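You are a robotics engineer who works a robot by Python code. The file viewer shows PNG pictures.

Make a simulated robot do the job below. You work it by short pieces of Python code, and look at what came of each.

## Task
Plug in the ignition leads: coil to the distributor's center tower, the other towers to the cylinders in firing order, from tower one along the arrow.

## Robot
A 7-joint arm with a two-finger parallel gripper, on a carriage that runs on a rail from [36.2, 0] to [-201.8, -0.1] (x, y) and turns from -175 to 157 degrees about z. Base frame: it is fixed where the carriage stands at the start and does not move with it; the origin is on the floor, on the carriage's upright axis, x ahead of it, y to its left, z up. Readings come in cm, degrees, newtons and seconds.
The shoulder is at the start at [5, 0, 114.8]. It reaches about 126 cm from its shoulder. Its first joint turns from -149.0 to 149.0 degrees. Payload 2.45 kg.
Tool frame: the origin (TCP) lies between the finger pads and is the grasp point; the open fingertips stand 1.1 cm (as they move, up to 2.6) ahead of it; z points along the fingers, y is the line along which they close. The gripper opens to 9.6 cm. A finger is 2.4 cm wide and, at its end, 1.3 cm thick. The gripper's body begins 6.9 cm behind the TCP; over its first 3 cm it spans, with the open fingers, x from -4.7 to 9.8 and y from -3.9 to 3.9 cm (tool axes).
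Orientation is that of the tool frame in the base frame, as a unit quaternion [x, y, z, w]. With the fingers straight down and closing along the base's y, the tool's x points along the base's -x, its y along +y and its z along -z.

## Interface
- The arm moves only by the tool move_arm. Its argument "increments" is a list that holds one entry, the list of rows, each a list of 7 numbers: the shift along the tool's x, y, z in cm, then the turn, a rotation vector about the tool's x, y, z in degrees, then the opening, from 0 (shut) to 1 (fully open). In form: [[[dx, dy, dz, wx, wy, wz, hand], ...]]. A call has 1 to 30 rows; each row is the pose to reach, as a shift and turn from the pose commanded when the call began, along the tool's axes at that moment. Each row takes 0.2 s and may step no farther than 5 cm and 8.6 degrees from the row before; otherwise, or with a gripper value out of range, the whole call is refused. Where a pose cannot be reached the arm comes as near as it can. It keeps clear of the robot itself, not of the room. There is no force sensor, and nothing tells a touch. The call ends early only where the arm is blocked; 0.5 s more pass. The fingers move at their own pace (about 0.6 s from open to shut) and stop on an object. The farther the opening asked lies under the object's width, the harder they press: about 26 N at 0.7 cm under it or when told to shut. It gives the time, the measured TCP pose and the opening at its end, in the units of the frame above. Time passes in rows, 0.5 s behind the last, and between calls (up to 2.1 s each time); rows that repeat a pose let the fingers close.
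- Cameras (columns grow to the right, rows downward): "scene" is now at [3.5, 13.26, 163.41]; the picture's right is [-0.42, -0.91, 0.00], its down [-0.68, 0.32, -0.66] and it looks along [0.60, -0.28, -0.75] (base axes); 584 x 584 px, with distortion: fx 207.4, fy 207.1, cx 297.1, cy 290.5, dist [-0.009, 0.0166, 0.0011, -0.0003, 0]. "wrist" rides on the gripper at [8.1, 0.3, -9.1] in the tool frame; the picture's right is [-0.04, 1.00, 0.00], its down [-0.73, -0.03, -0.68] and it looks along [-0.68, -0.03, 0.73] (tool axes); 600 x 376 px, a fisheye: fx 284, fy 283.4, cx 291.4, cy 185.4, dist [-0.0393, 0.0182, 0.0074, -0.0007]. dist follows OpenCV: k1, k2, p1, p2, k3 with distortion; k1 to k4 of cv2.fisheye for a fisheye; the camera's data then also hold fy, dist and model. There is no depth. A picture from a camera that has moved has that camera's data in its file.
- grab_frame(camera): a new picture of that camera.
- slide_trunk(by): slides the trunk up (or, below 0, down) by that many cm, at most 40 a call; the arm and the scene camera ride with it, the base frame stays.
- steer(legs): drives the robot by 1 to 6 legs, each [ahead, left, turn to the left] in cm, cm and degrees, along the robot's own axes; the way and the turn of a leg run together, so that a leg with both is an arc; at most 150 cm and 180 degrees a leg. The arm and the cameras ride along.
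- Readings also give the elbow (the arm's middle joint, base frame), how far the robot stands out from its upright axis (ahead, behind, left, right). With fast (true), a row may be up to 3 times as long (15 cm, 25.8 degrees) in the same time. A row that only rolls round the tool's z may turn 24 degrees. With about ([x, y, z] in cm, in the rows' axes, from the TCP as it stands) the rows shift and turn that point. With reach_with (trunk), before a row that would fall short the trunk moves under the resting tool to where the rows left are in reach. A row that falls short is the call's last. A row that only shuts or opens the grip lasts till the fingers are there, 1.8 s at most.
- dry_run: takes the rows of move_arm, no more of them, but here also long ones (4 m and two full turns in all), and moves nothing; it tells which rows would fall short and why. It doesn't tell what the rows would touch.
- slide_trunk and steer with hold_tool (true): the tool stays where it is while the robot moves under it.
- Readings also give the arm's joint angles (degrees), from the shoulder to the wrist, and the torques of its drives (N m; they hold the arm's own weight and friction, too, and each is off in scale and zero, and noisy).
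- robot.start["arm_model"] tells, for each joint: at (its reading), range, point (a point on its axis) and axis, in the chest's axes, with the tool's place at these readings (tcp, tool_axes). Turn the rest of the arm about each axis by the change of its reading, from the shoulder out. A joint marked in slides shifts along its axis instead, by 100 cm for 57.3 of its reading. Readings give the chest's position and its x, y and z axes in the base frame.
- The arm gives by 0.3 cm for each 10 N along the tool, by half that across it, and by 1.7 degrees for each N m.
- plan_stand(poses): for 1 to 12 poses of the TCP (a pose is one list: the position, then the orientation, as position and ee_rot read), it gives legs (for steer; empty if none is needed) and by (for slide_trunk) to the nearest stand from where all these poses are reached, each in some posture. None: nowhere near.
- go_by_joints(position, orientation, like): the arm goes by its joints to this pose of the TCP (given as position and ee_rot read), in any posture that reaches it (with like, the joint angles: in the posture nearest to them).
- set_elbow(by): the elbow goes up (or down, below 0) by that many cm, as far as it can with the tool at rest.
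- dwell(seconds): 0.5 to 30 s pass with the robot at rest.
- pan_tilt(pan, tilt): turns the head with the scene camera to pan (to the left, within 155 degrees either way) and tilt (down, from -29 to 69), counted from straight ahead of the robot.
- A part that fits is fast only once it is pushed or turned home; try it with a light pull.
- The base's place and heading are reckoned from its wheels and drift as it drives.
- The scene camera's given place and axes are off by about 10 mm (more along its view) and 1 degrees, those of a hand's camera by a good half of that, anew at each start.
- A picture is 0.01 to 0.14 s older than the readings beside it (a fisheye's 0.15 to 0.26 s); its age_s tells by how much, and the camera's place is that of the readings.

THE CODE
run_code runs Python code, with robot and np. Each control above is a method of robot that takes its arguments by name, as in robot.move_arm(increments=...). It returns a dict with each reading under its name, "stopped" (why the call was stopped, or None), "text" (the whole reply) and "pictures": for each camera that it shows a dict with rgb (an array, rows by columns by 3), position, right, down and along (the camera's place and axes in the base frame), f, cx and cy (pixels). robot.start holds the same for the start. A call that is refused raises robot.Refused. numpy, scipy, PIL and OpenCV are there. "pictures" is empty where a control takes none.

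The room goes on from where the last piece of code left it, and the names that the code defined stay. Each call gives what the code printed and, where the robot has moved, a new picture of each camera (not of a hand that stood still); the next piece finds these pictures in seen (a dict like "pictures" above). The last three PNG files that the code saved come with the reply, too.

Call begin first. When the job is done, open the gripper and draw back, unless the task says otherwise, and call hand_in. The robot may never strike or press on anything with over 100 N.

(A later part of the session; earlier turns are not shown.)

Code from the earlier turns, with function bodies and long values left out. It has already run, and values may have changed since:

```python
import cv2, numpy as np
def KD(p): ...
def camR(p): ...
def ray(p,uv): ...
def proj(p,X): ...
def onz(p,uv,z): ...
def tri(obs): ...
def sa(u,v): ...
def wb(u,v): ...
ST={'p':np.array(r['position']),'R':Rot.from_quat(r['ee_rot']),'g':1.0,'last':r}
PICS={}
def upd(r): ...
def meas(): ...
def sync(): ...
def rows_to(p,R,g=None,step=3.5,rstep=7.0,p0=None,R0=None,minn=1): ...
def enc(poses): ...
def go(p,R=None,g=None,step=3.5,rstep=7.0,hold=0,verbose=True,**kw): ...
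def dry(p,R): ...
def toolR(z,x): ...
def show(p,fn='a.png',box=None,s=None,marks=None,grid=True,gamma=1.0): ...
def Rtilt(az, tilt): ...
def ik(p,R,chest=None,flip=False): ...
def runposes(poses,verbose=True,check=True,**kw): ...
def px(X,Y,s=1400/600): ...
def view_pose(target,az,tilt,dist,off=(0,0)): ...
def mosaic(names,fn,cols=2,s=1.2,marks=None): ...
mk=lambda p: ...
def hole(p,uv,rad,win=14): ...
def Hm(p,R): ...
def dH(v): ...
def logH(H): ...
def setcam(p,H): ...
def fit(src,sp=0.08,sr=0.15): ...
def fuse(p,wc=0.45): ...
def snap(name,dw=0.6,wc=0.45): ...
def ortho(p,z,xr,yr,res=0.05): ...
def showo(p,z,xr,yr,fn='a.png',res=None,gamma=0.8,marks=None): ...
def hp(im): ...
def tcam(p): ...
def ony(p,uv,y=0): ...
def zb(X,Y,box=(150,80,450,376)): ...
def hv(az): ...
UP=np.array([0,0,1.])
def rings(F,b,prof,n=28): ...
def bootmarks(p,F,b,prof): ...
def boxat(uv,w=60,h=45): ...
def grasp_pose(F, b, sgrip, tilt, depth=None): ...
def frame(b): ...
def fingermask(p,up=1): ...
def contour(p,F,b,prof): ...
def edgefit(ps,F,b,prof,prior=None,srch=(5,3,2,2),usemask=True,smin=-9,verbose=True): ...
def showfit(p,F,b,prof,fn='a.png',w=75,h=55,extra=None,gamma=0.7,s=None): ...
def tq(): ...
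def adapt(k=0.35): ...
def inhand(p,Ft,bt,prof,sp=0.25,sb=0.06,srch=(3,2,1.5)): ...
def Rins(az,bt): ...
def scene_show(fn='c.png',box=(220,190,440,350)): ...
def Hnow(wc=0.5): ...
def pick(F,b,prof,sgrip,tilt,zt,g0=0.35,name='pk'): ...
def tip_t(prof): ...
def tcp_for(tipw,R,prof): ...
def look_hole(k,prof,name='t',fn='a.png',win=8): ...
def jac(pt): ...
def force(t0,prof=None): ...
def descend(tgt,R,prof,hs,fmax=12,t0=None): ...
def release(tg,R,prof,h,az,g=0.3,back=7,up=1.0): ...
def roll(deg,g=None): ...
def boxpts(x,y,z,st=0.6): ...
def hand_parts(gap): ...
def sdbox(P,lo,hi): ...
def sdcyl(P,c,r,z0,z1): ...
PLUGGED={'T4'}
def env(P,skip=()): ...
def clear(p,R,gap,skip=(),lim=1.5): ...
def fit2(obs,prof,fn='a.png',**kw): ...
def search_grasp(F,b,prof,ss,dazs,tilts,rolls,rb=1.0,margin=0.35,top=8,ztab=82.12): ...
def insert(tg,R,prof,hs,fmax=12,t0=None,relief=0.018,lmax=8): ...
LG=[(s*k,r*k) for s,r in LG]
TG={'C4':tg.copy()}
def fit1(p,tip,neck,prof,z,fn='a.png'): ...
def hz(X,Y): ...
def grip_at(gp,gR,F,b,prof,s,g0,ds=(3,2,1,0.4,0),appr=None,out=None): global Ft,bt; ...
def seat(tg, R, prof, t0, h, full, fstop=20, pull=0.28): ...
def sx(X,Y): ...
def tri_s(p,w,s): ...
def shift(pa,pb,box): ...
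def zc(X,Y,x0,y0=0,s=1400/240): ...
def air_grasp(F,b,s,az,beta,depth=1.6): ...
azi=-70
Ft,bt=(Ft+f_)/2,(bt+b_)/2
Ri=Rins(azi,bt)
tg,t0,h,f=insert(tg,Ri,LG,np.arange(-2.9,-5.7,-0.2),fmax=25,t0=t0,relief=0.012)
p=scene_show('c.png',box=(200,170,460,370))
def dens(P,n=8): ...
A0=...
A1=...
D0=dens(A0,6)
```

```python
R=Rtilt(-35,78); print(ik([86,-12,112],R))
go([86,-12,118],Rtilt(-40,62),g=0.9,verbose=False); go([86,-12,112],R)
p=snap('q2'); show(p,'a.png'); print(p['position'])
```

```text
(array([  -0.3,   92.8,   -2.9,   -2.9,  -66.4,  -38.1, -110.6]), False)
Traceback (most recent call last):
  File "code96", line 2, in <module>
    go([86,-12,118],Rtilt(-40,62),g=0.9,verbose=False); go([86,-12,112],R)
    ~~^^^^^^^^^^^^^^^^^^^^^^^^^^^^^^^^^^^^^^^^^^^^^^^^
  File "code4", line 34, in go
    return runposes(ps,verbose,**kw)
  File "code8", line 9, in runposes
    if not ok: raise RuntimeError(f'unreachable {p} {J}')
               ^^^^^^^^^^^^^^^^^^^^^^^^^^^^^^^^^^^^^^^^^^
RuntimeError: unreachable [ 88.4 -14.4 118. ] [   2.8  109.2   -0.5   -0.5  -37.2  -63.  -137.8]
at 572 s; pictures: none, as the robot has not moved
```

```python
R=Rtilt(-80,48); print(ik([106,-6,121],R))
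go([101,-15,122],Rtilt(-65,46),g=0.9,verbose=False); go([106,-6,121],R)
p=snap('q2'); show(p,'a.png'); print(p['position'])
```

```text
(array([  -8. ,  106.3,    8. ,    8. ,  -48.8,  -99.4, -103.5]), True)
t 574.6 pos [106.03  -6.19 121.01] err [ 0.03 -0.19  0.01] rerr [0.17 0.15 0.07] gap 8.62 J [-7.9, 106.3, 8.0, 8.0, -48.6, -99.3, -103.8]
[105.35  -5.18 132.94]
at 575 s; pictures: scene, wrist, a.png
```

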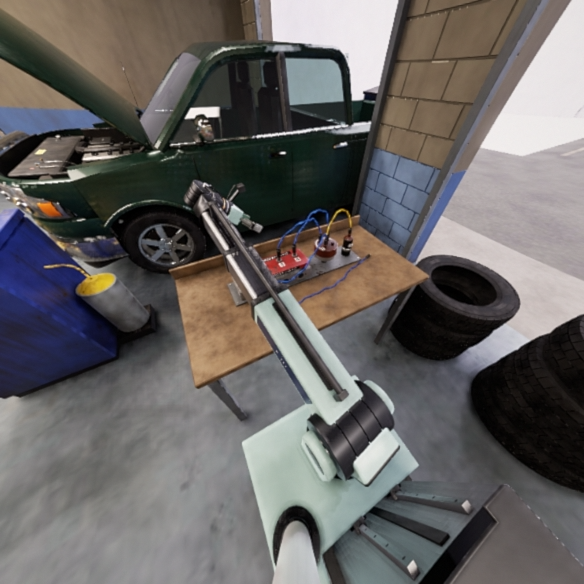

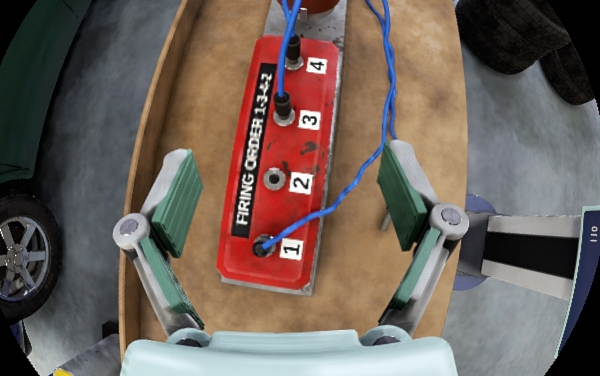

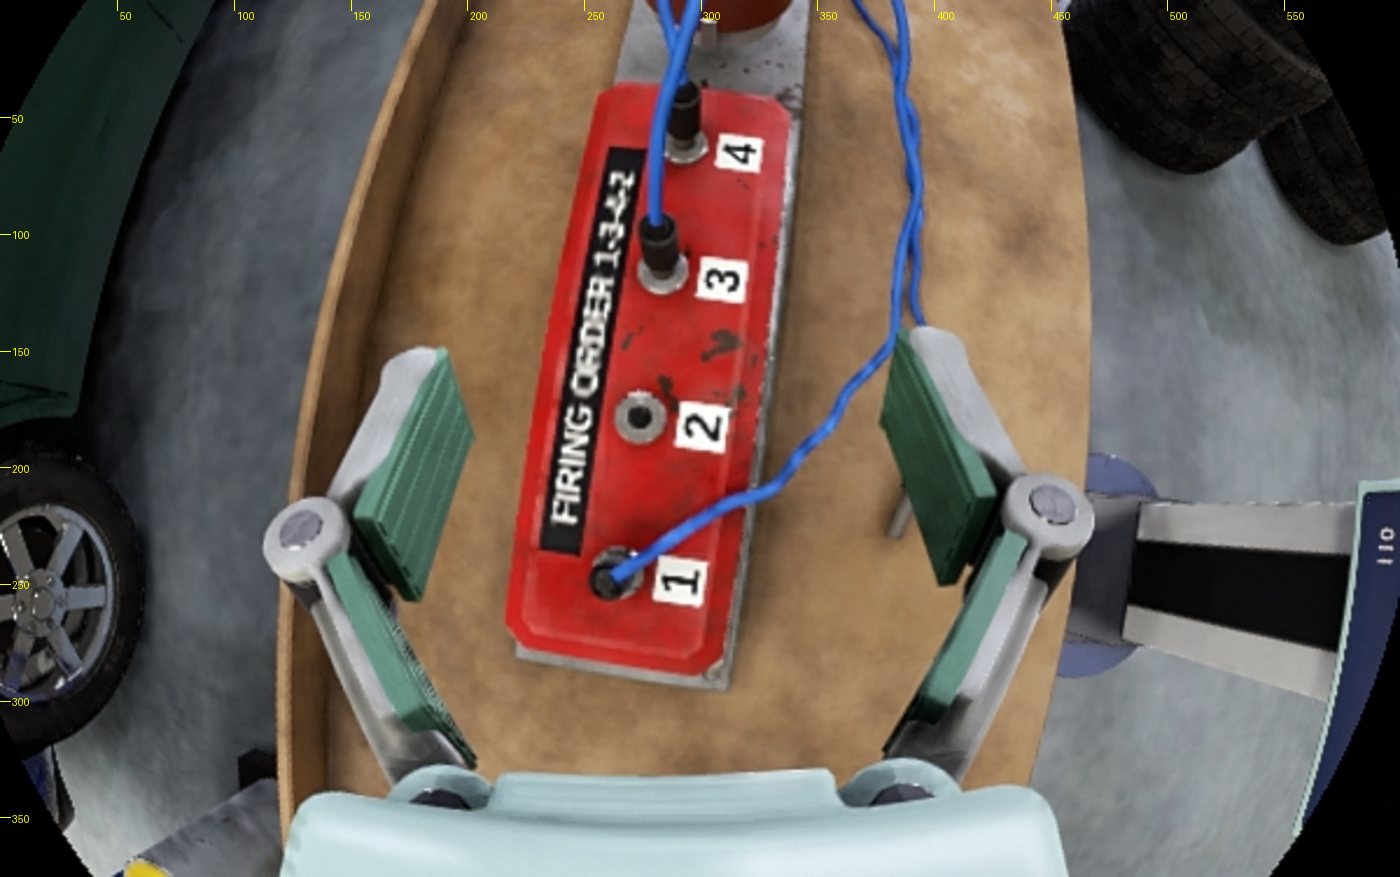

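```python
A2=[(612,578),(650,553),(715,512),(770,490),(800,455),(832,425),(850,390),(890,350),(897,310),(900,260),(916,205),(912,150),(899,90),(905,40),(897,3)]
D2=dens(A2,10)
LA=[]
for nm,AA in (('q1',A1),('q0',A0)):
  for a in AA:
    res=[]
    for d in D2:
        X,e=tri([(PICS['q2'],px(*d)),(PICS[nm],px(*a))]); res.append((np.max(np.abs(e)),X,d))
    e=np.array([r[0] for r in res]); idx=[i for i in range(len(e)) if e[i]<0.8 and e[i]<=e[max(i-1,0)] and e[i]<=e[min(i+1,len(e)-1)] and 85<res[i][1][2]<110]
    print(nm,a,[(res[i][1].round(1).tolist(),round(float(res[i][0]),2)) for i in idx])
for k in ('C3','C4'):
    F=TG[k]+UP*2.05; b=-UP
    F2,b2=edgefit([PICS[n] for n in (['q0','q2'] if k=='C3' else ['q0','q1','q2'])],F,b,LG); print(k,F2,b2)
```

```text
q1 (265, 660) [([109.0, -0.3, 100.5], 0.3)]
q1 (330, 657) [([106.5, -2.4, 98.3], 0.0)]
q1 (420, 658) [([102.8, -5.0, 95.4], 0.3), ([102.6, -5.2, 95.8], 0.3)]
q1 (460, 660) [([100.8, -6.7, 95.5], 0.1), ([100.7, -6.9, 95.9], 0.1)]
q1 (540, 638) [([98.0, -10.1, 93.1], 0.1), ([98.0, -10.4, 94.1], 0.4), ([97.9, -10.7, 94.9], 0.3), ([97.9, -10.9, 95.3], 0.3), ([97.9, -11.0, 95.7], 0.3), ([97.9, -11.2, 96.1], 0.3), ([97.9, -11.4, 96.5], 0.3), ([97.9, -11.6, 97.3], 0.2), ([97.9, -11.8, 97.6], 0.2), ([97.8, -14.9, 105.7], 0.0)]
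q1 (590, 617) [([96.5, -11.1, 86.5], 0.5), ([96.5, -11.3, 87.1], 0.5), ([96.5, -11.5, 87.7], 0.5), ([96.5, -11.6, 88.3], 0.5), ([96.5, -12.0, 89.4], 0.6), ([96.6, -12.2, 90.0], 0.6), ([96.6, -12.3, 90.5], 0.6), ([96.6, -12.5, 91.0], 0.6), ([96.6, -12.6, 91.5], 0.6), ([96.5, -13.1, 93.4], 0.0), ([96.7, -15.7, 101.9], 0.0)]
q1 (655, 598) [([94.2, -15.8, 90.8], 0.2), ([94.2, -16.1, 92.1], 0.0)]
q1 (700, 535) [([94.7, -20.9, 94.5], 0.0)]
q1 (755, 480) [([94.4, -25.0, 96.8], 0.3)]
q1 (770, 420) [([95.8, -27.5, 100.0], 0.4)]
q1 (785, 370) [([96.6, -29.6, 100.7], 0.4)]
q1 (820, 320) [([96.8, -32.0, 102.4], 0.1)]
q1 (845, 240) []
q1 (852, 180) []
q1 (835, 100) []
q1 (830, 40) []
q1 (810, 18) []
q0 (470, 410) [([108.9, -0.3, 98.5], 0.1)]
q0 (540, 420) [([106.2, -2.6, 98.4], 0.3)]
q0 (610, 433) [([103.8, -4.5, 97.0], 0.2)]
q0 (660, 455) [([101.6, -5.6, 94.8], 0.1)]
q0 (690, 460) [([100.5, -6.6, 92.0], 0.1)]
q0 (770, 452) [([97.9, -10.1, 92.9], 0.2)]
q0 (820, 435) [([96.8, -12.8, 92.4], 0.1)]
q0 (880, 430) [([94.7, -15.4, 92.9], 0.2)]
q0 (935, 390) [([94.1, -19.6, 92.4], 0.0)]
q0 (970, 345) [([94.9, -21.4, 96.1], 0.2)]
q0 (1030, 300) [([94.2, -26.5, 95.7], 0.3)]
q0 (1050, 250) [([95.8, -26.4, 100.4], 0.5), ([95.6, -27.5, 99.3], 0.5)]
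q0 (1075, 200) [([96.5, -30.2, 100.4], 0.1)]
q0 (1110, 165) [([96.5, -32.9, 101.8], 0.2)]
q0 (1130, 120) [([97.5, -34.5, 103.9], 0.2)]
q0 (1148, 60) []
q0 (1138, 5) []
fit F [109.34 -18.17  96.69] b [-0.018, 0.066, -0.998] medres px 0.46 n 112
C3 [109.34 -18.17  96.69] [-0.02  0.07 -1.  ]
fit F [109.17 -27.02  97.22] b [0.01, -0.048, -0.999] medres px 0.51 n 155
C4 [109.17 -27.02  97.22] [ 0.01 -0.05 -1.  ]
at 575 s; pictures: none, as the robot has not moved
```

```python
LAp=np.array([[109,-.3,100.5],[106.3,-2.5,98.4],[103.8,-4.5,97],[101.6,-5.6,95],[98,-10.1,93],[96.6,-13,92.8],[94.4,-16,92.5],[94.7,-21,94.7],[94.4,-25,96.5],[95.8,-27.5,99.7],[96.6,-29.8,100.6],[96.7,-32.3,102.2],[97.5,-34.5,104]])
def leadclear(p,R,gap,L):
    t=np.linspace(0,len(L)-1,120); Q=np.c_[[np.interp(t,range(len(L)),L[:,i]) for i in range(3)]].T
    return {n:round(float(np.min(np.linalg.norm((R.apply(P)+p)[:,None]-Q[None],axis=2))),1) for n,P in hand_parts(gap).items()}
az=-32
F=TG['C3']+UP*1.7; b=-UP
gp,gR=air_grasp(F,b,-2.3,az,-64,1.6)
print(gp,ik(gp,gR)); 
for dz in (0,-1.8): print(clear(gp+UP*dz,gR,3.4,skip=('C3',)),leadclear(gp+UP*dz,gR,3.4,LAp))
z=gR.apply([0,0,1]); pre=gp-z*7
print(pre,ik(pre,gR))
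go([98,-10,116],Rtilt(-45,56),g=0.5,verbose=False)
go(pre+UP*4,gR,g=0.42,verbose=False); go(pre,gR,step=2)
p=snap('c3a'); F2,b2=edgefit([p,PICS['q0'],PICS['q2']],F,b,LG); showfit(p,F2,b2,LG,'a.png',s=5,h=70)
```

```text
[107.98 -17.23 100.2 ] (array([   6.7,   85.1,    3.8,    3.8,  -46.3,  -32.1, -126.7]), True)
[] {'tip': 10.3, 'knuckle': 8.1, 'body': 5.3, 'cam': 12.1, 'wrist': 9.5}
[(0.68, 'tip', 'C3'), (1.17, 'tip', 'engine')] {'tip': 10.0, 'knuckle': 7.1, 'body': 4.1, 'cam': 10.7, 'wrist': 7.9}
[102.65 -13.89 103.27] (array([   3.8,   87.9,    2.1,    2.1,  -46.1,  -36.1, -126.7]), True)
t 579.5 pos [102.65 -14.04 103.29] err [ 0.   -0.15  0.02] rerr [0.32 0.1  0.  ] gap 4.04 J [3.9, 87.9, 2.1, 2.1, -45.4, -35.9, -127.3]
fit F [109.28 -18.11  97.38] b [-0.014, 0.03, -0.999] medres px 0.51 n 211
at 580 s; pictures: scene, wrist, a.png
```

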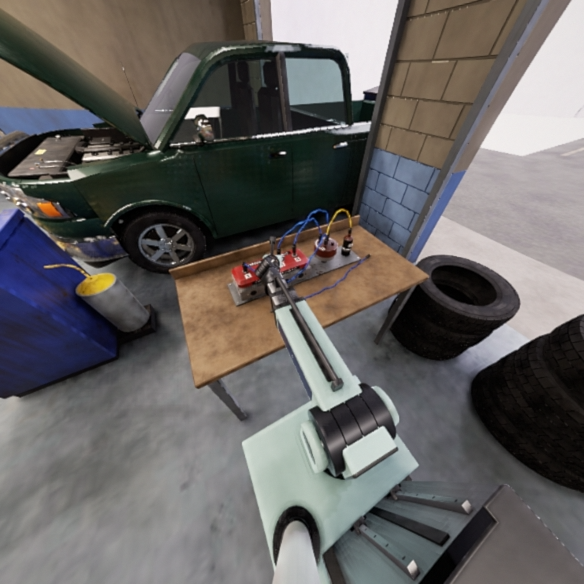

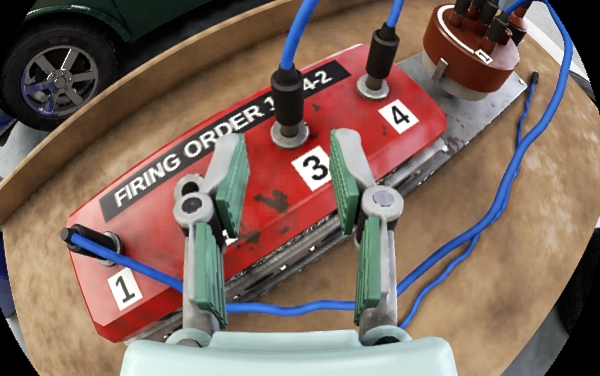

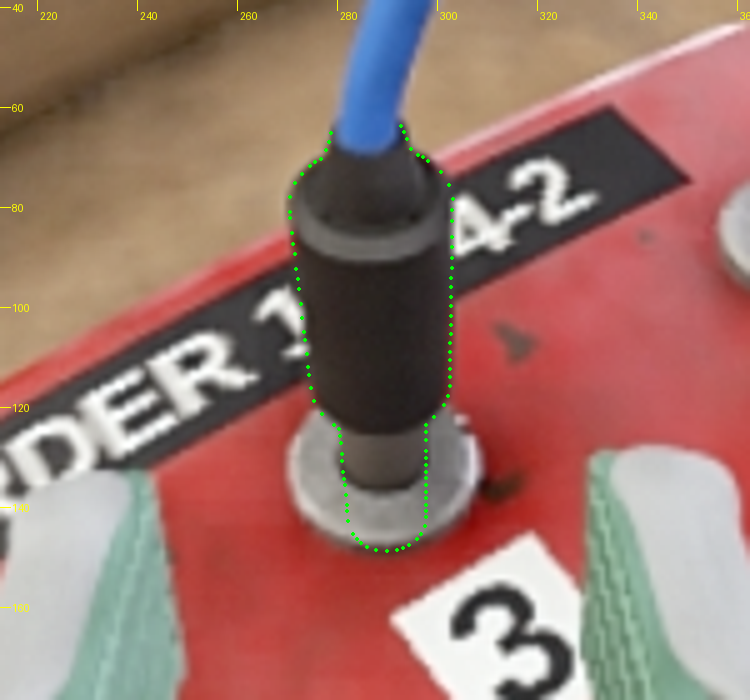

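```python
F=np.array([109.25,-18.06,97.4]); b=-UP
gp,gR=air_grasp(F,b,-2.3,az,-64,1.6)
ok=grip_at(gp,gR,F,b,LG,-2.3,0.38)
if ok:
    p=snap('c3g'); Fi,bi=inhand(p,Ft,bt,LG); print(Ft,bt, 'gap',ST['last']['finger_gap'])
    mp,mR=meas(); print('tip',mp+mR.apply(tip_t(LG)), 'cmd tip',ST['p']+ST['R'].apply(tip_t(LG)))
```

```text
3 [0. 0. 0.] [ 0.11 -0.16 -0.1 ]
2 [-0.6 -0.2 -0.1] [-0.03 -0.09 -0.12]
1 [-0.4 -0.2 -0.2] [ 0.06 -0.06 -0.07]
0.4 [-0.2  0.6 -0.2] [ 0.12 -0.   -0.04]
0 [ 0.1 -0.1 -1.4] [ 0.13 -0.18 -0.17]
fit F [109.18 -18.12  97.78] b [0.025, 0.007, -1.0] medres px 0.32 n 113
t 586.4 pos [108.17 -17.46 100.24] err [ 0.14 -0.16 -0.16] rerr [0.43 0.13 0.09] gap 2.03 J [6.9, 85.2, 3.8, 3.8, -45.2, -32.0, -127.7]
pred [-1.69  0.08  2.32] [-0.89  0.    0.46]
in hand F [-1.17  0.12  1.89] b [-0.85, -0.018, 0.527] beta -58.2 tip [-4.63  0.04  4.03]
[-1.69  0.08  2.32] [-0.89  0.    0.46] gap 2.03
tip [109.33 -18.24  93.63] cmd tip [109.2  -18.12  93.8 ]
at 587 s; pictures: scene, wrist, a.png
```

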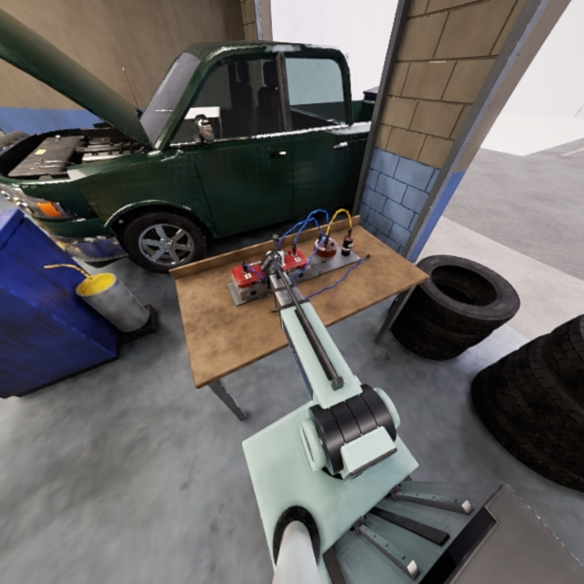

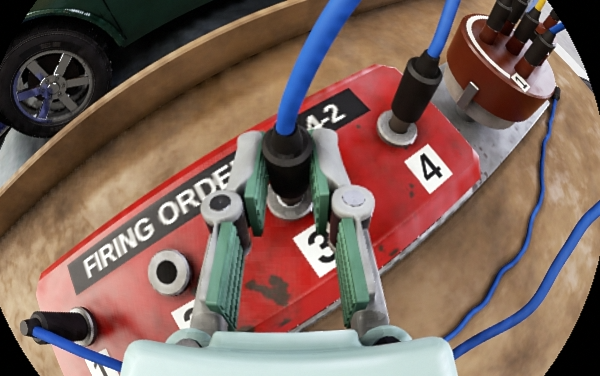

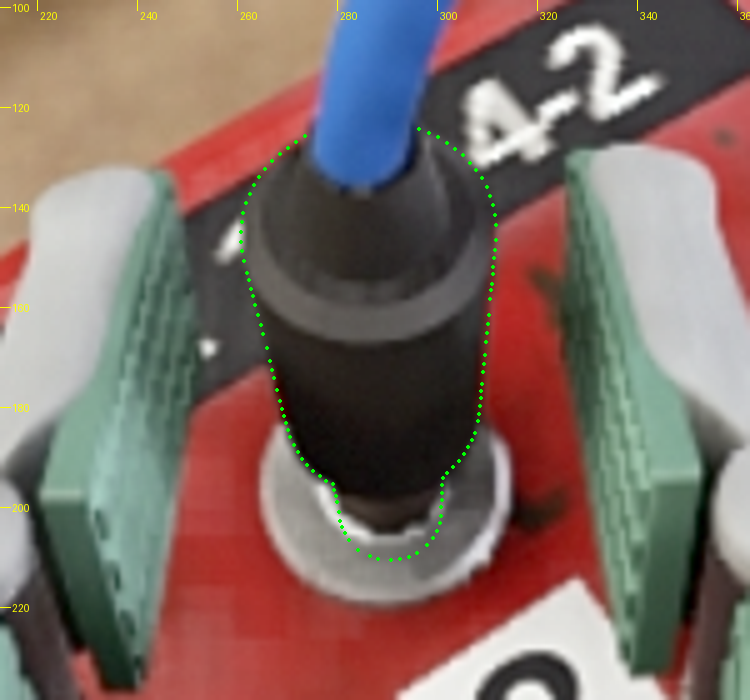

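```python
tg=np.array([109.2,-18.05,95.5]); R=gR
tg,t0,h,f=insert(tg,R,LG,[-1.7,-2.1,-2.5,-2.8,-3.1,-3.4,-3.7,-4.0,-4.3,-4.55,-4.8,-5.0,-5.2,-5.4],fmax=23,relief=0.012)
print(tg,h,f)
p=snap('c3h'); show(p,'a.png',box=(215,105,365,245),gamma=0.7,s=5.5)
```

```text
h -1.70 tip [ 0.12 -0.19 -1.87] F [0. 0. 0.] rerr [0.4 0.1 0.1]
h -2.10 tip [ 0.18 -0.09 -2.02] F [-0.  -0.4  3.6] rerr [ 0.2 -0.2  0.3]
h -2.50 tip [ 0.17 -0.01 -2.21] F [ 1.  -0.9  9.6] rerr [-0.  -0.3  0.1]
h -2.80 tip [ 0.1  -0.13 -2.25] F [ 1.9 -1.1 14.4] rerr [-0.1 -0.7  0.1]
h -3.10 tip [ 0.02 -0.02 -2.74] F [ 0.7 -0.7 12. ] rerr [-0.  -0.4  0.3]
h -3.40 tip [ 0.   -0.01 -2.98] F [ 0.5 -0.8 11.7] rerr [ 0.1 -0.4  0.2]
h -3.70 tip [-0.01 -0.05 -3.27] F [ 1.4 -1.2 11.5] rerr [-0.1 -0.5  0.2]
h -4.00 tip [ 0.07  0.07 -3.59] F [ 0.2 -0.2 11.4] rerr [-0.1 -0.3  0.2]
h -4.30 tip [ 0.05 -0.07 -4.01] F [ 0.  -0.9 12. ] rerr [ 0.  -0.4  0.2]
h -4.55 tip [ 0.05 -0.07 -4.02] F [ 1.  -1.6 17.8] rerr [-0.1 -0.5  0.4]
h -4.80 tip [ 0.04 -0.05 -4.03] F [ 2.5 -2.7 23.7] rerr [-0.2 -0.8  0.4]
[109.28 -18.13  95.5 ] -4.8 [ 2.46 -2.72 23.69]
at 594 s; pictures: scene, wrist, a.png
```

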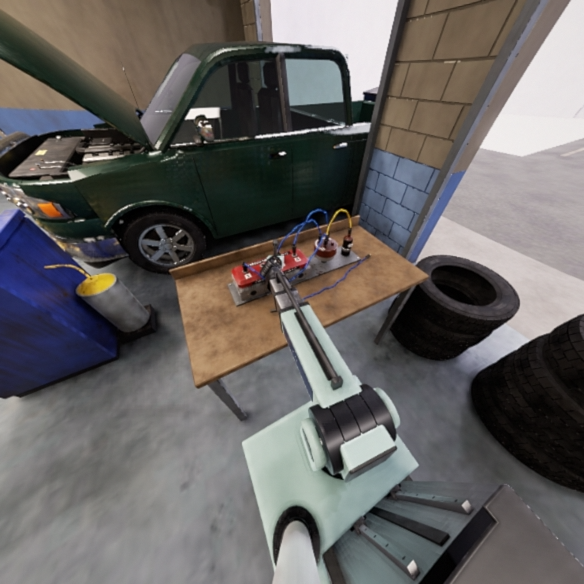

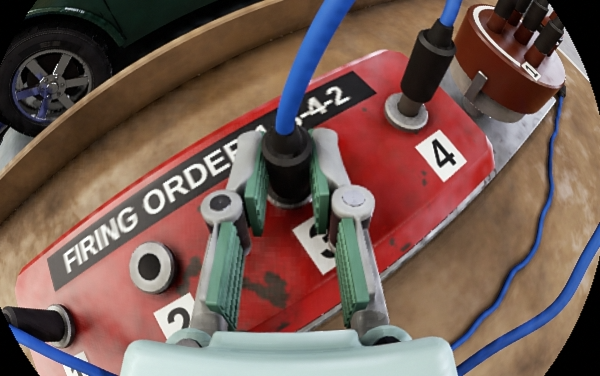

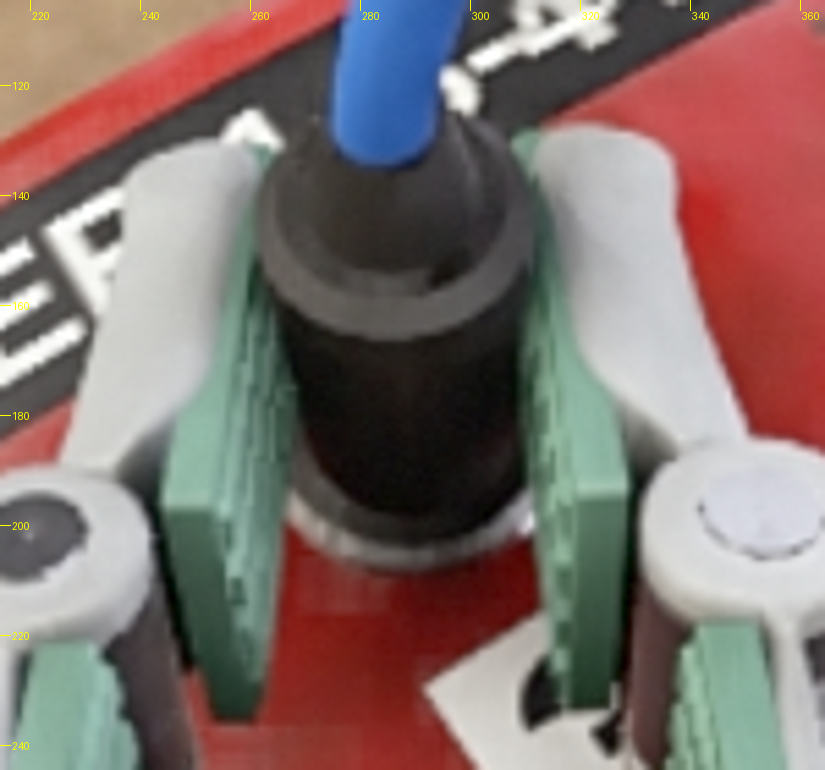

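```python
insert(tg,R,LG,[-4.3,-4.0,-3.8,-3.65],fmax=25,t0=t0,relief=0)
insert(tg,R,LG,[-4.2,-4.6,-4.8],fmax=25,t0=t0,relief=0)
release(tg,R,LG,-4.05,az,g=0.38,back=7,up=4.0)
az=-32
F=np.array([109.2,-27.02,97.4]); b=-UP
gp,gR=air_grasp(F,b,-2.3,az,-62,1.6)
print(gp,ik(gp,gR)); 
for dz in (0,-1.9): print(clear(gp+UP*dz,gR,3.4,skip=('C4',)),leadclear(gp+UP*dz,gR,3.4,LAp))
z=gR.apply([0,0,1]); pre=gp-z*7
print(pre,ik(pre,gR),clear(pre,gR,4.0),leadclear(pre,gR,4.0,LAp))
p=snap('c3r'); show(p,'a.png')
```

```text
h -4.30 tip [ 0.03 -0.03 -4.02] F [ 0.8 -1.  12. ] rerr [-0.3 -0.7  0.5]
h -4.00 tip [ 0.   -0.01 -4.03] F [-0.6 -0.5  4.6] rerr [-0.1 -0.3  0.2]
h -3.80 tip [-0.01 -0.   -4.02] F [-1.4  0.8 -0.1] rerr [ 0.1 -0.   0.3]
h -3.65 tip [-0.02 -0.01 -4.02] F [-1.4  1.8 -3.7] rerr [0.3 0.1 0.1]
h -4.20 tip [-0.02  0.   -4.02] F [-1.1  0.4  7.4] rerr [ 0.3 -0.   0.2]
h -4.60 tip [ 0.01  0.   -4.02] F [ 0.4 -1.4 17.7] rerr [-0.  -0.5  0.5]
h -4.80 tip [ 0.01 -0.01 -4.03] F [ 1.  -2.4 23.5] rerr [-0.2 -0.6  0.5]
t 602.0 pos [102.21 -13.72 102.04] err [ 0.04 -0.13 -0.01] rerr [0.22 0.19 0.22] gap 3.65 J [3.7, 86.5, 2.0, 2.0, -47.0, -35.1, -125.4]
[108.   -26.27 100.45] (array([  15.4,   86.1,    4.3,    4.3,  -31.6,  -28.8, -143.7]), True)
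[] {'tip': 8.3, 'knuckle': 5.9, 'body': 3.6, 'cam': 9.2, 'wrist': 7.8}
[(0.77, 'tip', 'C4'), (1.26, 'tip', 'engine')] {'tip': 8.6, 'knuckle': 5.3, 'body': 3.0, 'cam': 8.0, 'wrist': 6.5}
[102.76 -23.   103.74] (array([  13.6,   89.1,    2.6,    2.6,  -31.5,  -32.3, -143.7]), True) [] {'tip': 5.8, 'knuckle': 5.2, 'body': 6.6, 'cam': 11.1, 'wrist': 13.8}
at 603 s; pictures: scene, wrist, a.png
```

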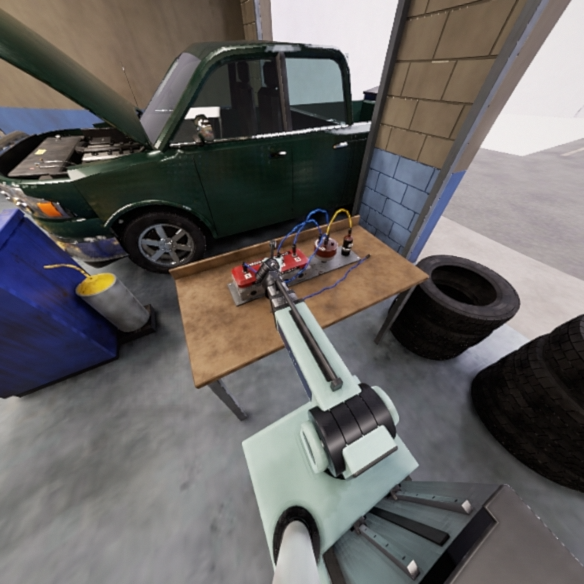

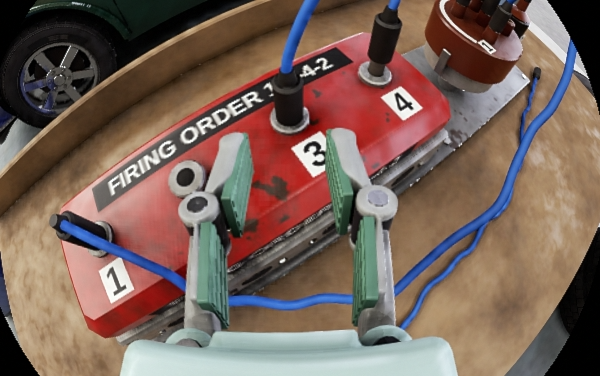

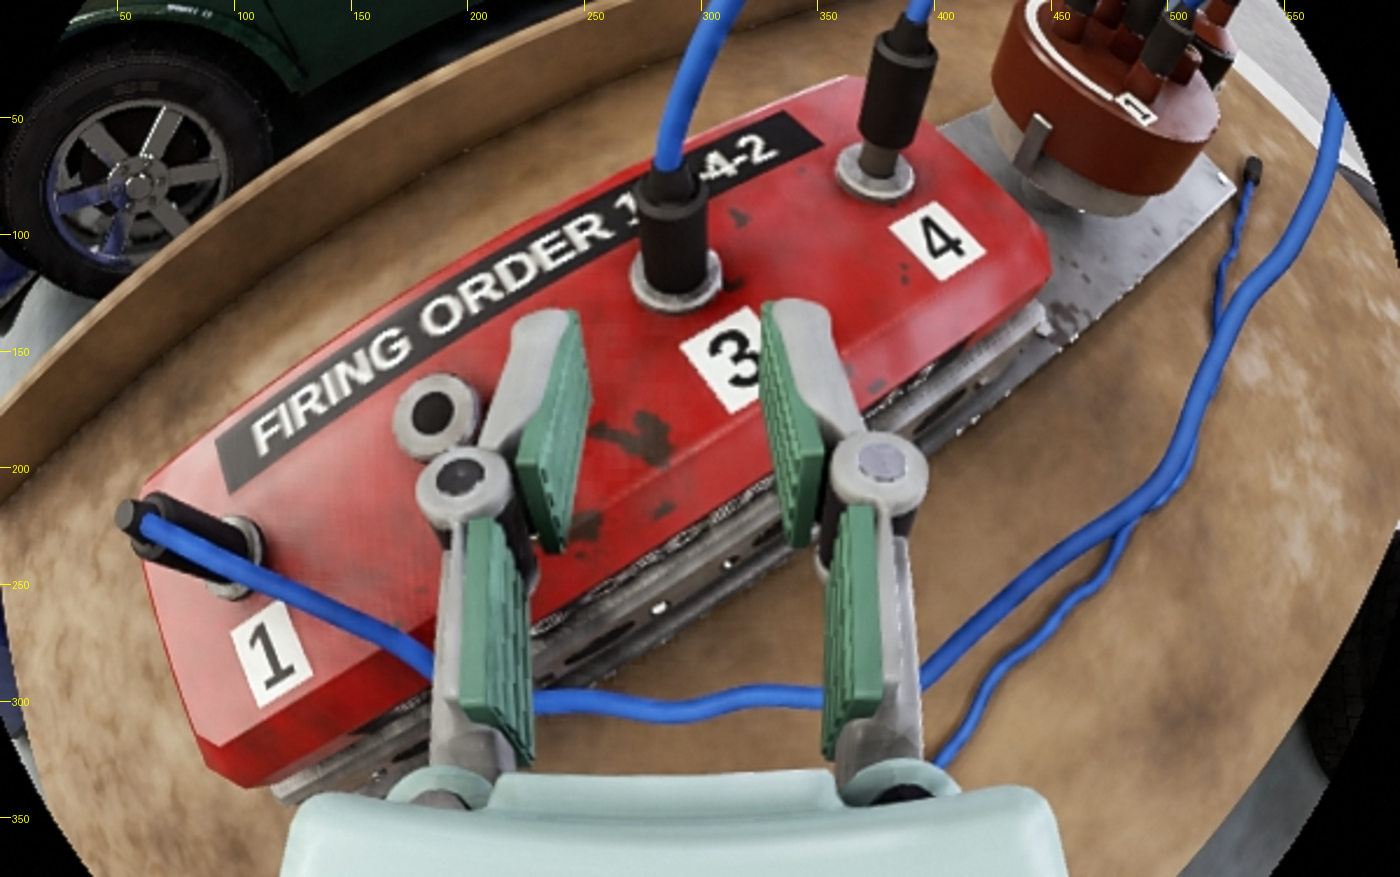

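```python
go(pre,gR,g=0.38,step=2.5)
p=snap('c4a'); F2,b2=edgefit([p,PICS['c3r'],PICS['c3a']],F,b,LG); showfit(p,F2,b2,LG,'b.png',s=5,h=70)
F=np.array([109.2,-27.04,97.5]); F[:2]=0.5*(F[:2]+(F2-b2*1.5)[:2]); print(F)
gp,gR=air_grasp(F,b,-2.2,az,-62,1.6)
ok=grip_at(gp,gR,F,b,LG,-2.2,0.38)
if ok:
    print('gap',ST['last']['finger_gap'])
    mp,mR=meas(); print('tip',mp+mR.apply(tip_t(LG)), 'cmd tip',ST['p']+ST['R'].apply(tip_t(LG)))
```

```text
t 604.0 pos [102.79 -23.16 103.48] err [ 0.03 -0.16 -0.26] rerr [-0.01 -0.09  0.19] gap 3.65 J [13.7, 88.8, 2.6, 2.6, -31.0, -31.8, -144.3]
fit F [109.12 -26.95  97.51] b [0.014, -0.031, -0.999] medres px 0.37 n 301
[109.15 -26.97  97.5 ]
3 [0. 0. 0.] [ 0.1  -0.2  -0.25]
2 [-0.1 -0.4 -0.3] [ 0.03 -0.06 -0.21]
1 [ 0.8  0.2 -1.2] [ 0.01 -0.05 -0.13]
0.4 [ 1.2 -0.  -1. ] [ 0.09 -0.07 -0.08]
0 [ 0.4  0.5 -0.8] [-0.02 -0.18 -0.15]
fit F [109.14 -27.    97.71] b [0.028, -0.026, -0.999] medres px 0.18 n 112
t 610.8 pos [108.11 -26.29 100.27] err [ 0.16 -0.07 -0.18] rerr [0.2  0.28 0.25] gap 2.05 J [15.4, 86.0, 4.4, 4.4, -30.6, -28.9, -144.7]
pred [-1.72  0.08  2.45] [-0.87  0.    0.5 ]
gap 2.05
tip [109.31 -27.12  93.52] cmd tip [109.18 -27.09  93.71]
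at 611 s; pictures: scene, wrist, b.png, a.png
```

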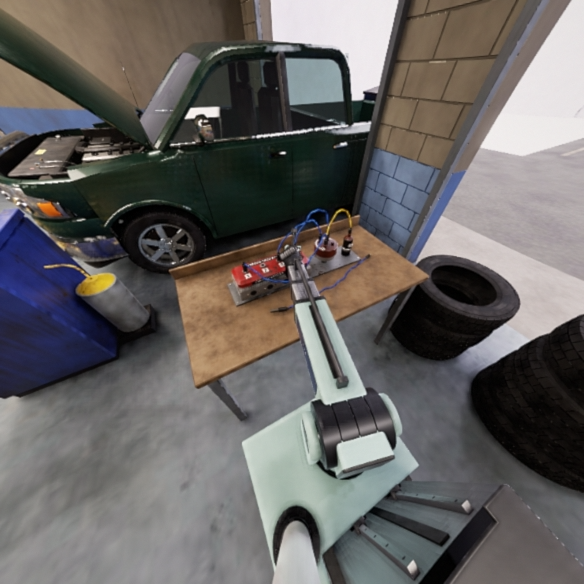

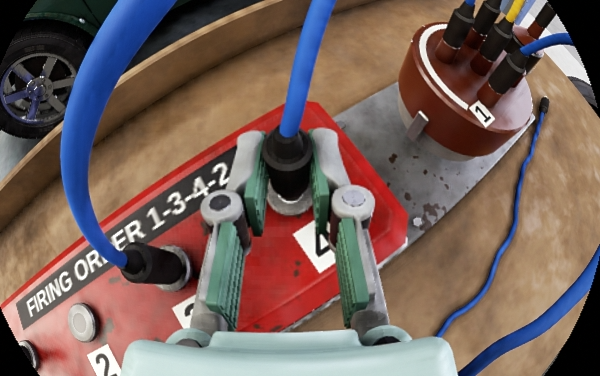

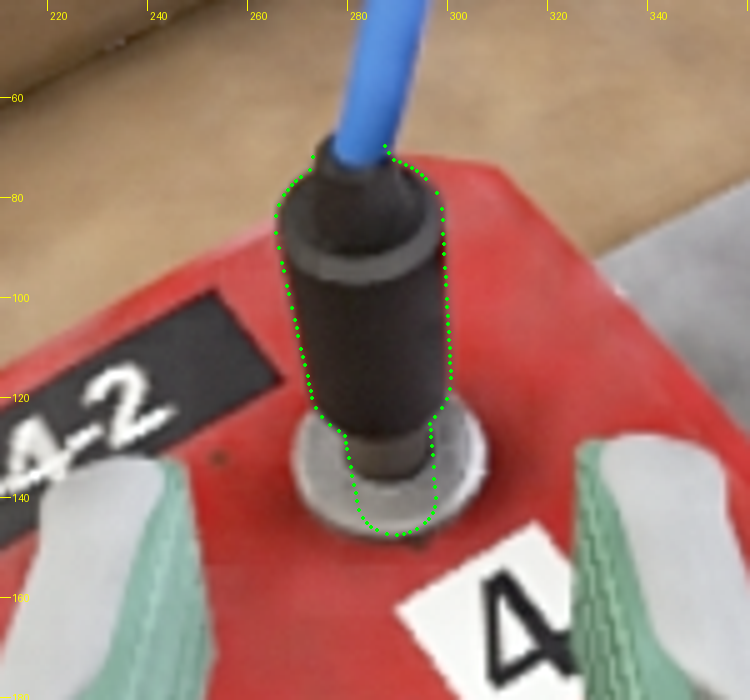

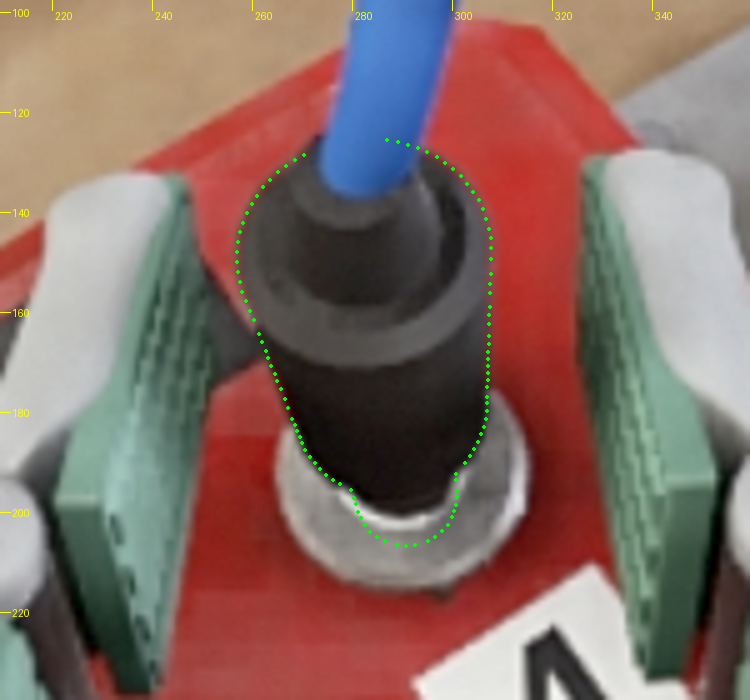

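```python
tg=np.array([109.18,-27.07,95.5]); R=gR
tg,t0,h,f=insert(tg,R,LG,[-1.8,-2.1,-2.5,-2.8,-3.1,-3.4,-3.7,-4.0,-4.3,-4.55,-4.8,-5.0,-5.2,-5.4],fmax=22,relief=0.012)
print(tg,h,f)
p=snap('c4h'); show(p,'a.png',box=(215,105,365,245),gamma=0.7,s=5.5)
```

```text
h -1.80 tip [ 0.12 -0.05 -1.98] F [0. 0. 0.] rerr [0.2 0.3 0.3]
h -2.10 tip [ 0.09 -0.05 -2.16] F [ 0.1 -1.1  3.6] rerr [0.2 0.1 0.2]
h -2.50 tip [ 0.1  -0.09 -2.26] F [ 0.7 -2.1  9.9] rerr [-0.1 -0.3  0.5]
h -2.80 tip [ 0.14  0.04 -2.24] F [ 2.1 -2.1 14.4] rerr [-0.2 -0.4  0.4]
h -3.10 tip [ 0.07  0.1  -2.31] F [ 1.8 -1.2 19.5] rerr [-0.1 -0.5  0.6]
h -3.40 tip [-0.   -0.01 -2.91] F [ 0.9 -0.3 13. ] rerr [-0.1 -0.2  0.5]
h -3.70 tip [-0.01  0.09 -3.2 ] F [ 0.5 -1.3 12.6] rerr [ 0.  -0.2  0.5]
h -4.00 tip [ 0.09  0.05 -3.46] F [ 1.1 -0.1 12.7] rerr [-0.  -0.3  0.6]
h -4.30 tip [ 0.11  0.05 -3.82] F [ 1.9 -1.3 12.5] rerr [ 0.  -0.2  0.4]
h -4.55 tip [ 0.1   0.08 -3.87] F [ 1.2 -2.6 17.1] rerr [-0.  -0.4  0.5]
h -4.80 tip [ 0.1   0.1  -3.92] F [ 3.4 -1.7 23.6] rerr [-0.2 -0.8  0.6]
[109.31 -27.2   95.5 ] -4.8 [ 3.45 -1.68 23.63]
at 618 s; pictures: scene, wrist, a.png
```

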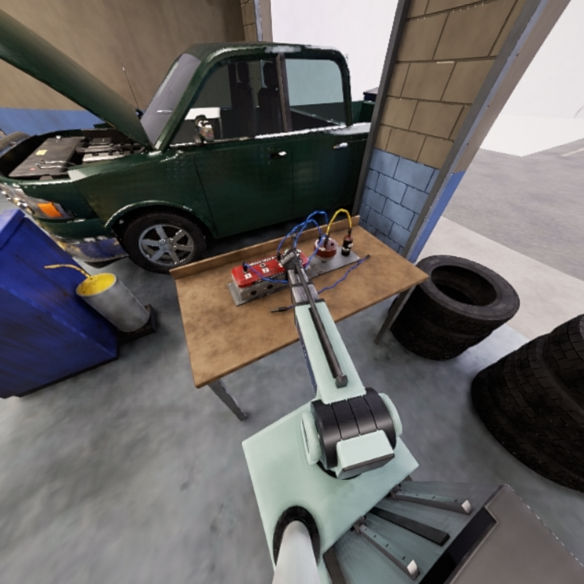

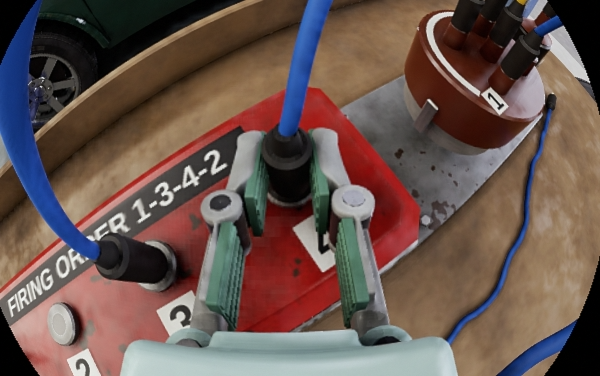

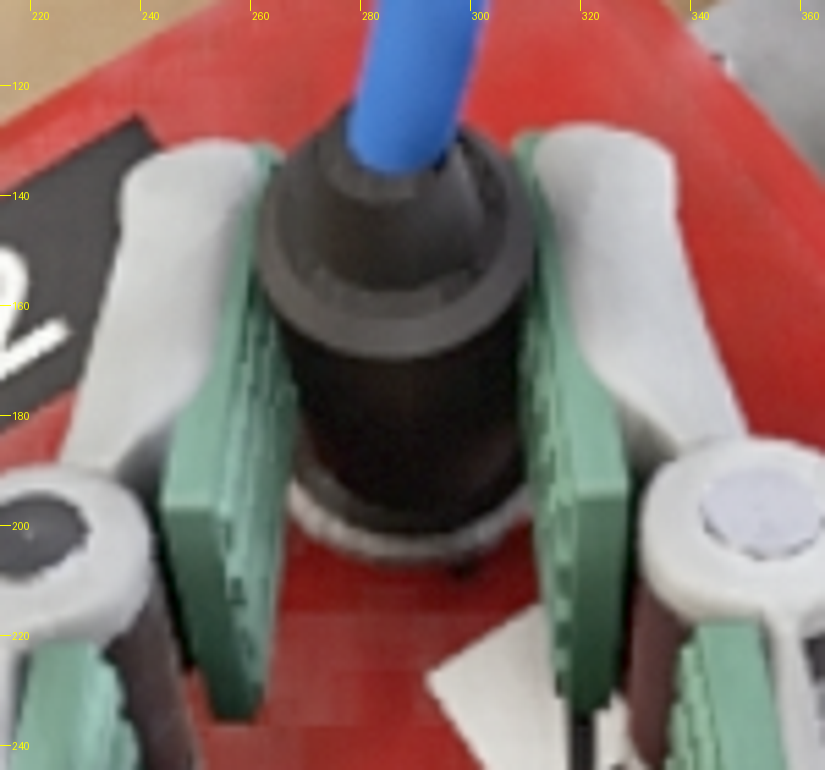

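```python
insert(tg,R,LG,[-4.95,-4.3,-3.9,-3.7,-3.52],fmax=32,t0=t0,relief=0)
insert(tg,R,LG,[-4.1,-4.5,-4.75],fmax=25,t0=t0,relief=0)
release(tg,R,LG,-3.95,az,g=0.38,back=7,up=5.0)
p=snap('c4r'); 
for k in('C3','C4'):
    edgefit([p,PICS['c3r']] if k=='C3' else [p],TG[k]+UP*0.05,-UP,LG,prior=lambda f,b:np.r_[(f[:2]-TG[k][:2])/0.1,b[:2]/0.03])
show(p,'a.png')
```

```text
!! far from commanded [-0.05  0.13  1.  ]
h -4.95 tip [ 0.05  0.1  -3.93] F [ 4.2 -1.6 25. ] rerr [-0.3 -0.8  0.5]
h -4.30 tip [ 0.04  0.1  -3.93] F [ 2.1 -0.4 12.9] rerr [-0.1 -0.6  0.2]
h -3.90 tip [ 0.13  0.06 -4.02] F [1.  0.9 2.3] rerr [ 0.2 -0.2  0. ]
h -3.70 tip [ 0.12  0.07 -4.02] F [ 0.2  2.5 -3.5] rerr [0.4 0.1 0.1]
h -3.52 tip [ 0.09  0.08 -4.02] F [-0.8  3.2 -8.5] rerr [ 0.6  0.5 -0.1]
h -4.10 tip [ 0.12  0.07 -4.02] F [1.2 1.5 6. ] rerr [ 0.4 -0.1  0. ]
h -4.50 tip [ 0.14  0.06 -4.02] F [ 1.5 -0.2 15.1] rerr [ 0.1 -0.5  0.3]
h -4.75 tip [ 0.15  0.05 -4.02] F [ 2.7 -0.7 20.4] rerr [-0.1 -0.7  0.2]
t 626.5 pos [102.18 -22.71 103.14] err [ 0.04 -0.08 -0.15] rerr [0.41 0.22 0.12] gap 3.63 J [13.4, 88.6, 2.4, 2.4, -31.2, -32.1, -143.7]
fit F [109.12 -18.05  95.66] b [0.004, -0.004, -1.0] medres px 0.28 n 163
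fit F [109.25 -27.04  95.34] b [-0.009, 0.005, -1.0] medres px 0.28 n 94
at 627 s; pictures: scene, wrist, a.png
```

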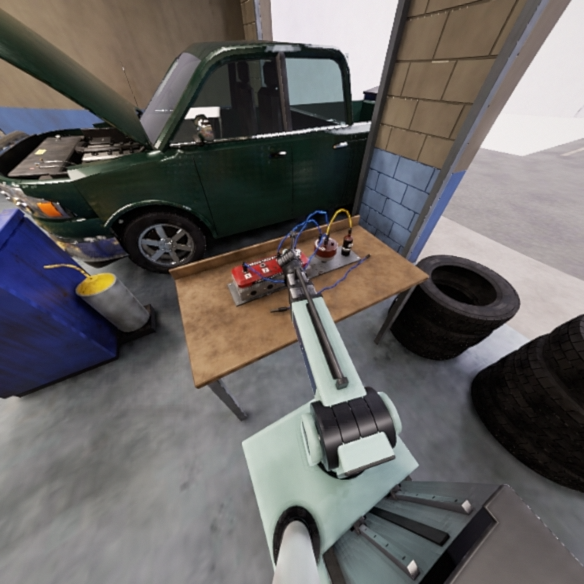

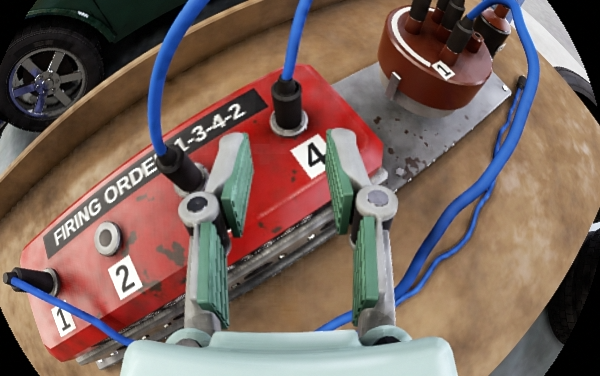

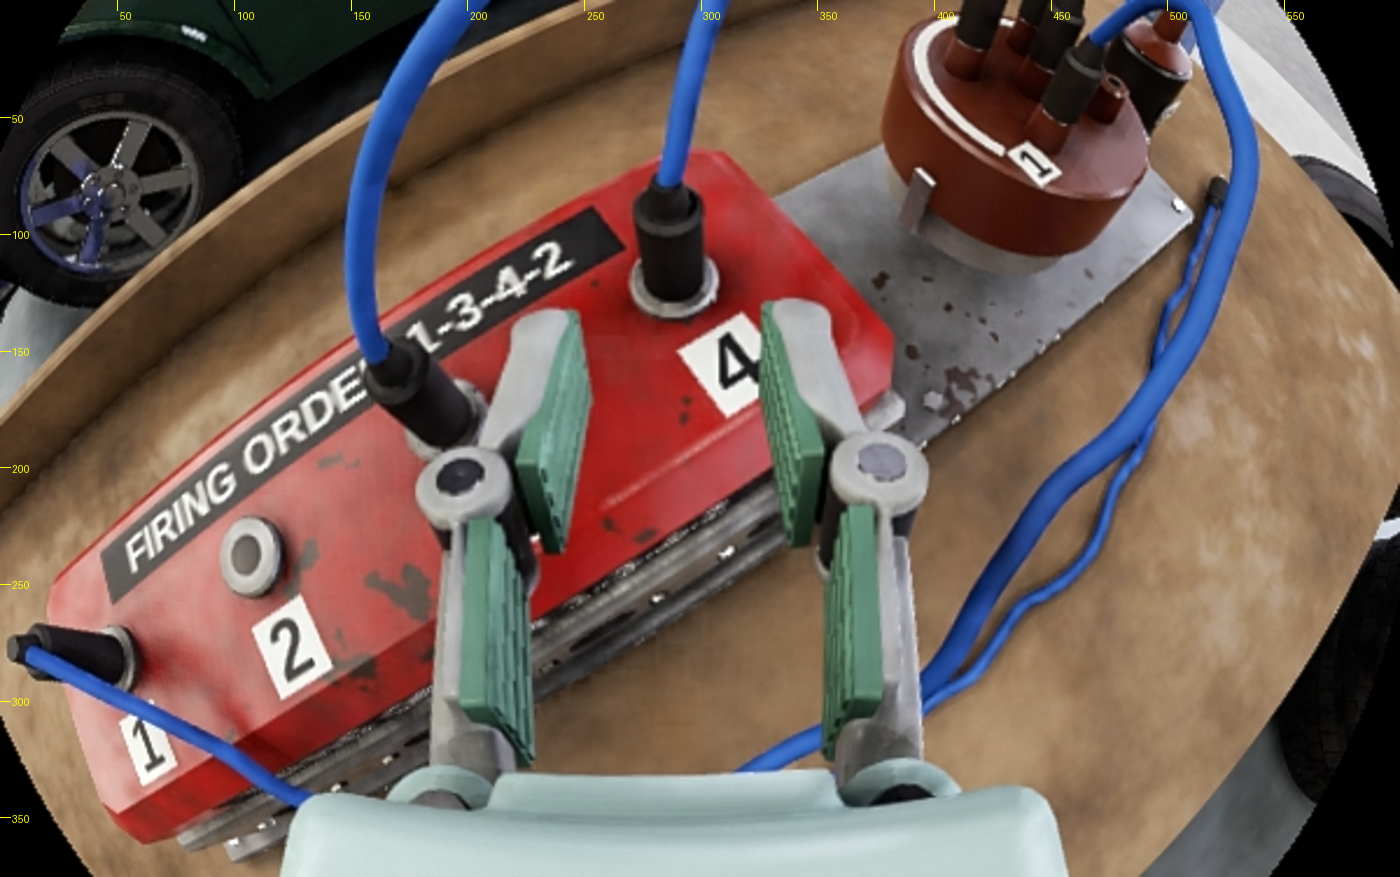

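```python
go([99,-22,116],Rtilt(-40,45),g=0.5,verbose=False)
go([92,-40,117],Rtilt(-45,0))
roll(225)
go([96,-66,103],Rtilt(90,-12),g=0.6)
p=snap('s0'); show(p,'a.png')
```

```text
t 630.5 pos [ 92.14 -40.3  116.86] err [ 0.14 -0.3  -0.14] rerr [ 0.42 -0.18  0.23] gap 4.83 J [34.3, 108.4, 8.4, 8.4, 0.4, -108.4, -169.4]
t 633.5 pos [ 92.13 -40.11 116.93] err [ 0.13 -0.11 -0.07] rerr [ 0.24  0.08 -0.  ] gap 4.83 J [34.2, 108.3, 8.4, 8.4, 0.2, -108.5, 55.9]
t 635.9 pos [ 96.32 -66.22 102.48] err [ 0.32 -0.22 -0.52] rerr [0.31 0.17 0.06] gap 5.73 J [44.2, 95.8, 12.3, 12.3, -8.4, -87.7, 45.4]
at 636 s; pictures: scene, wrist, a.png
```

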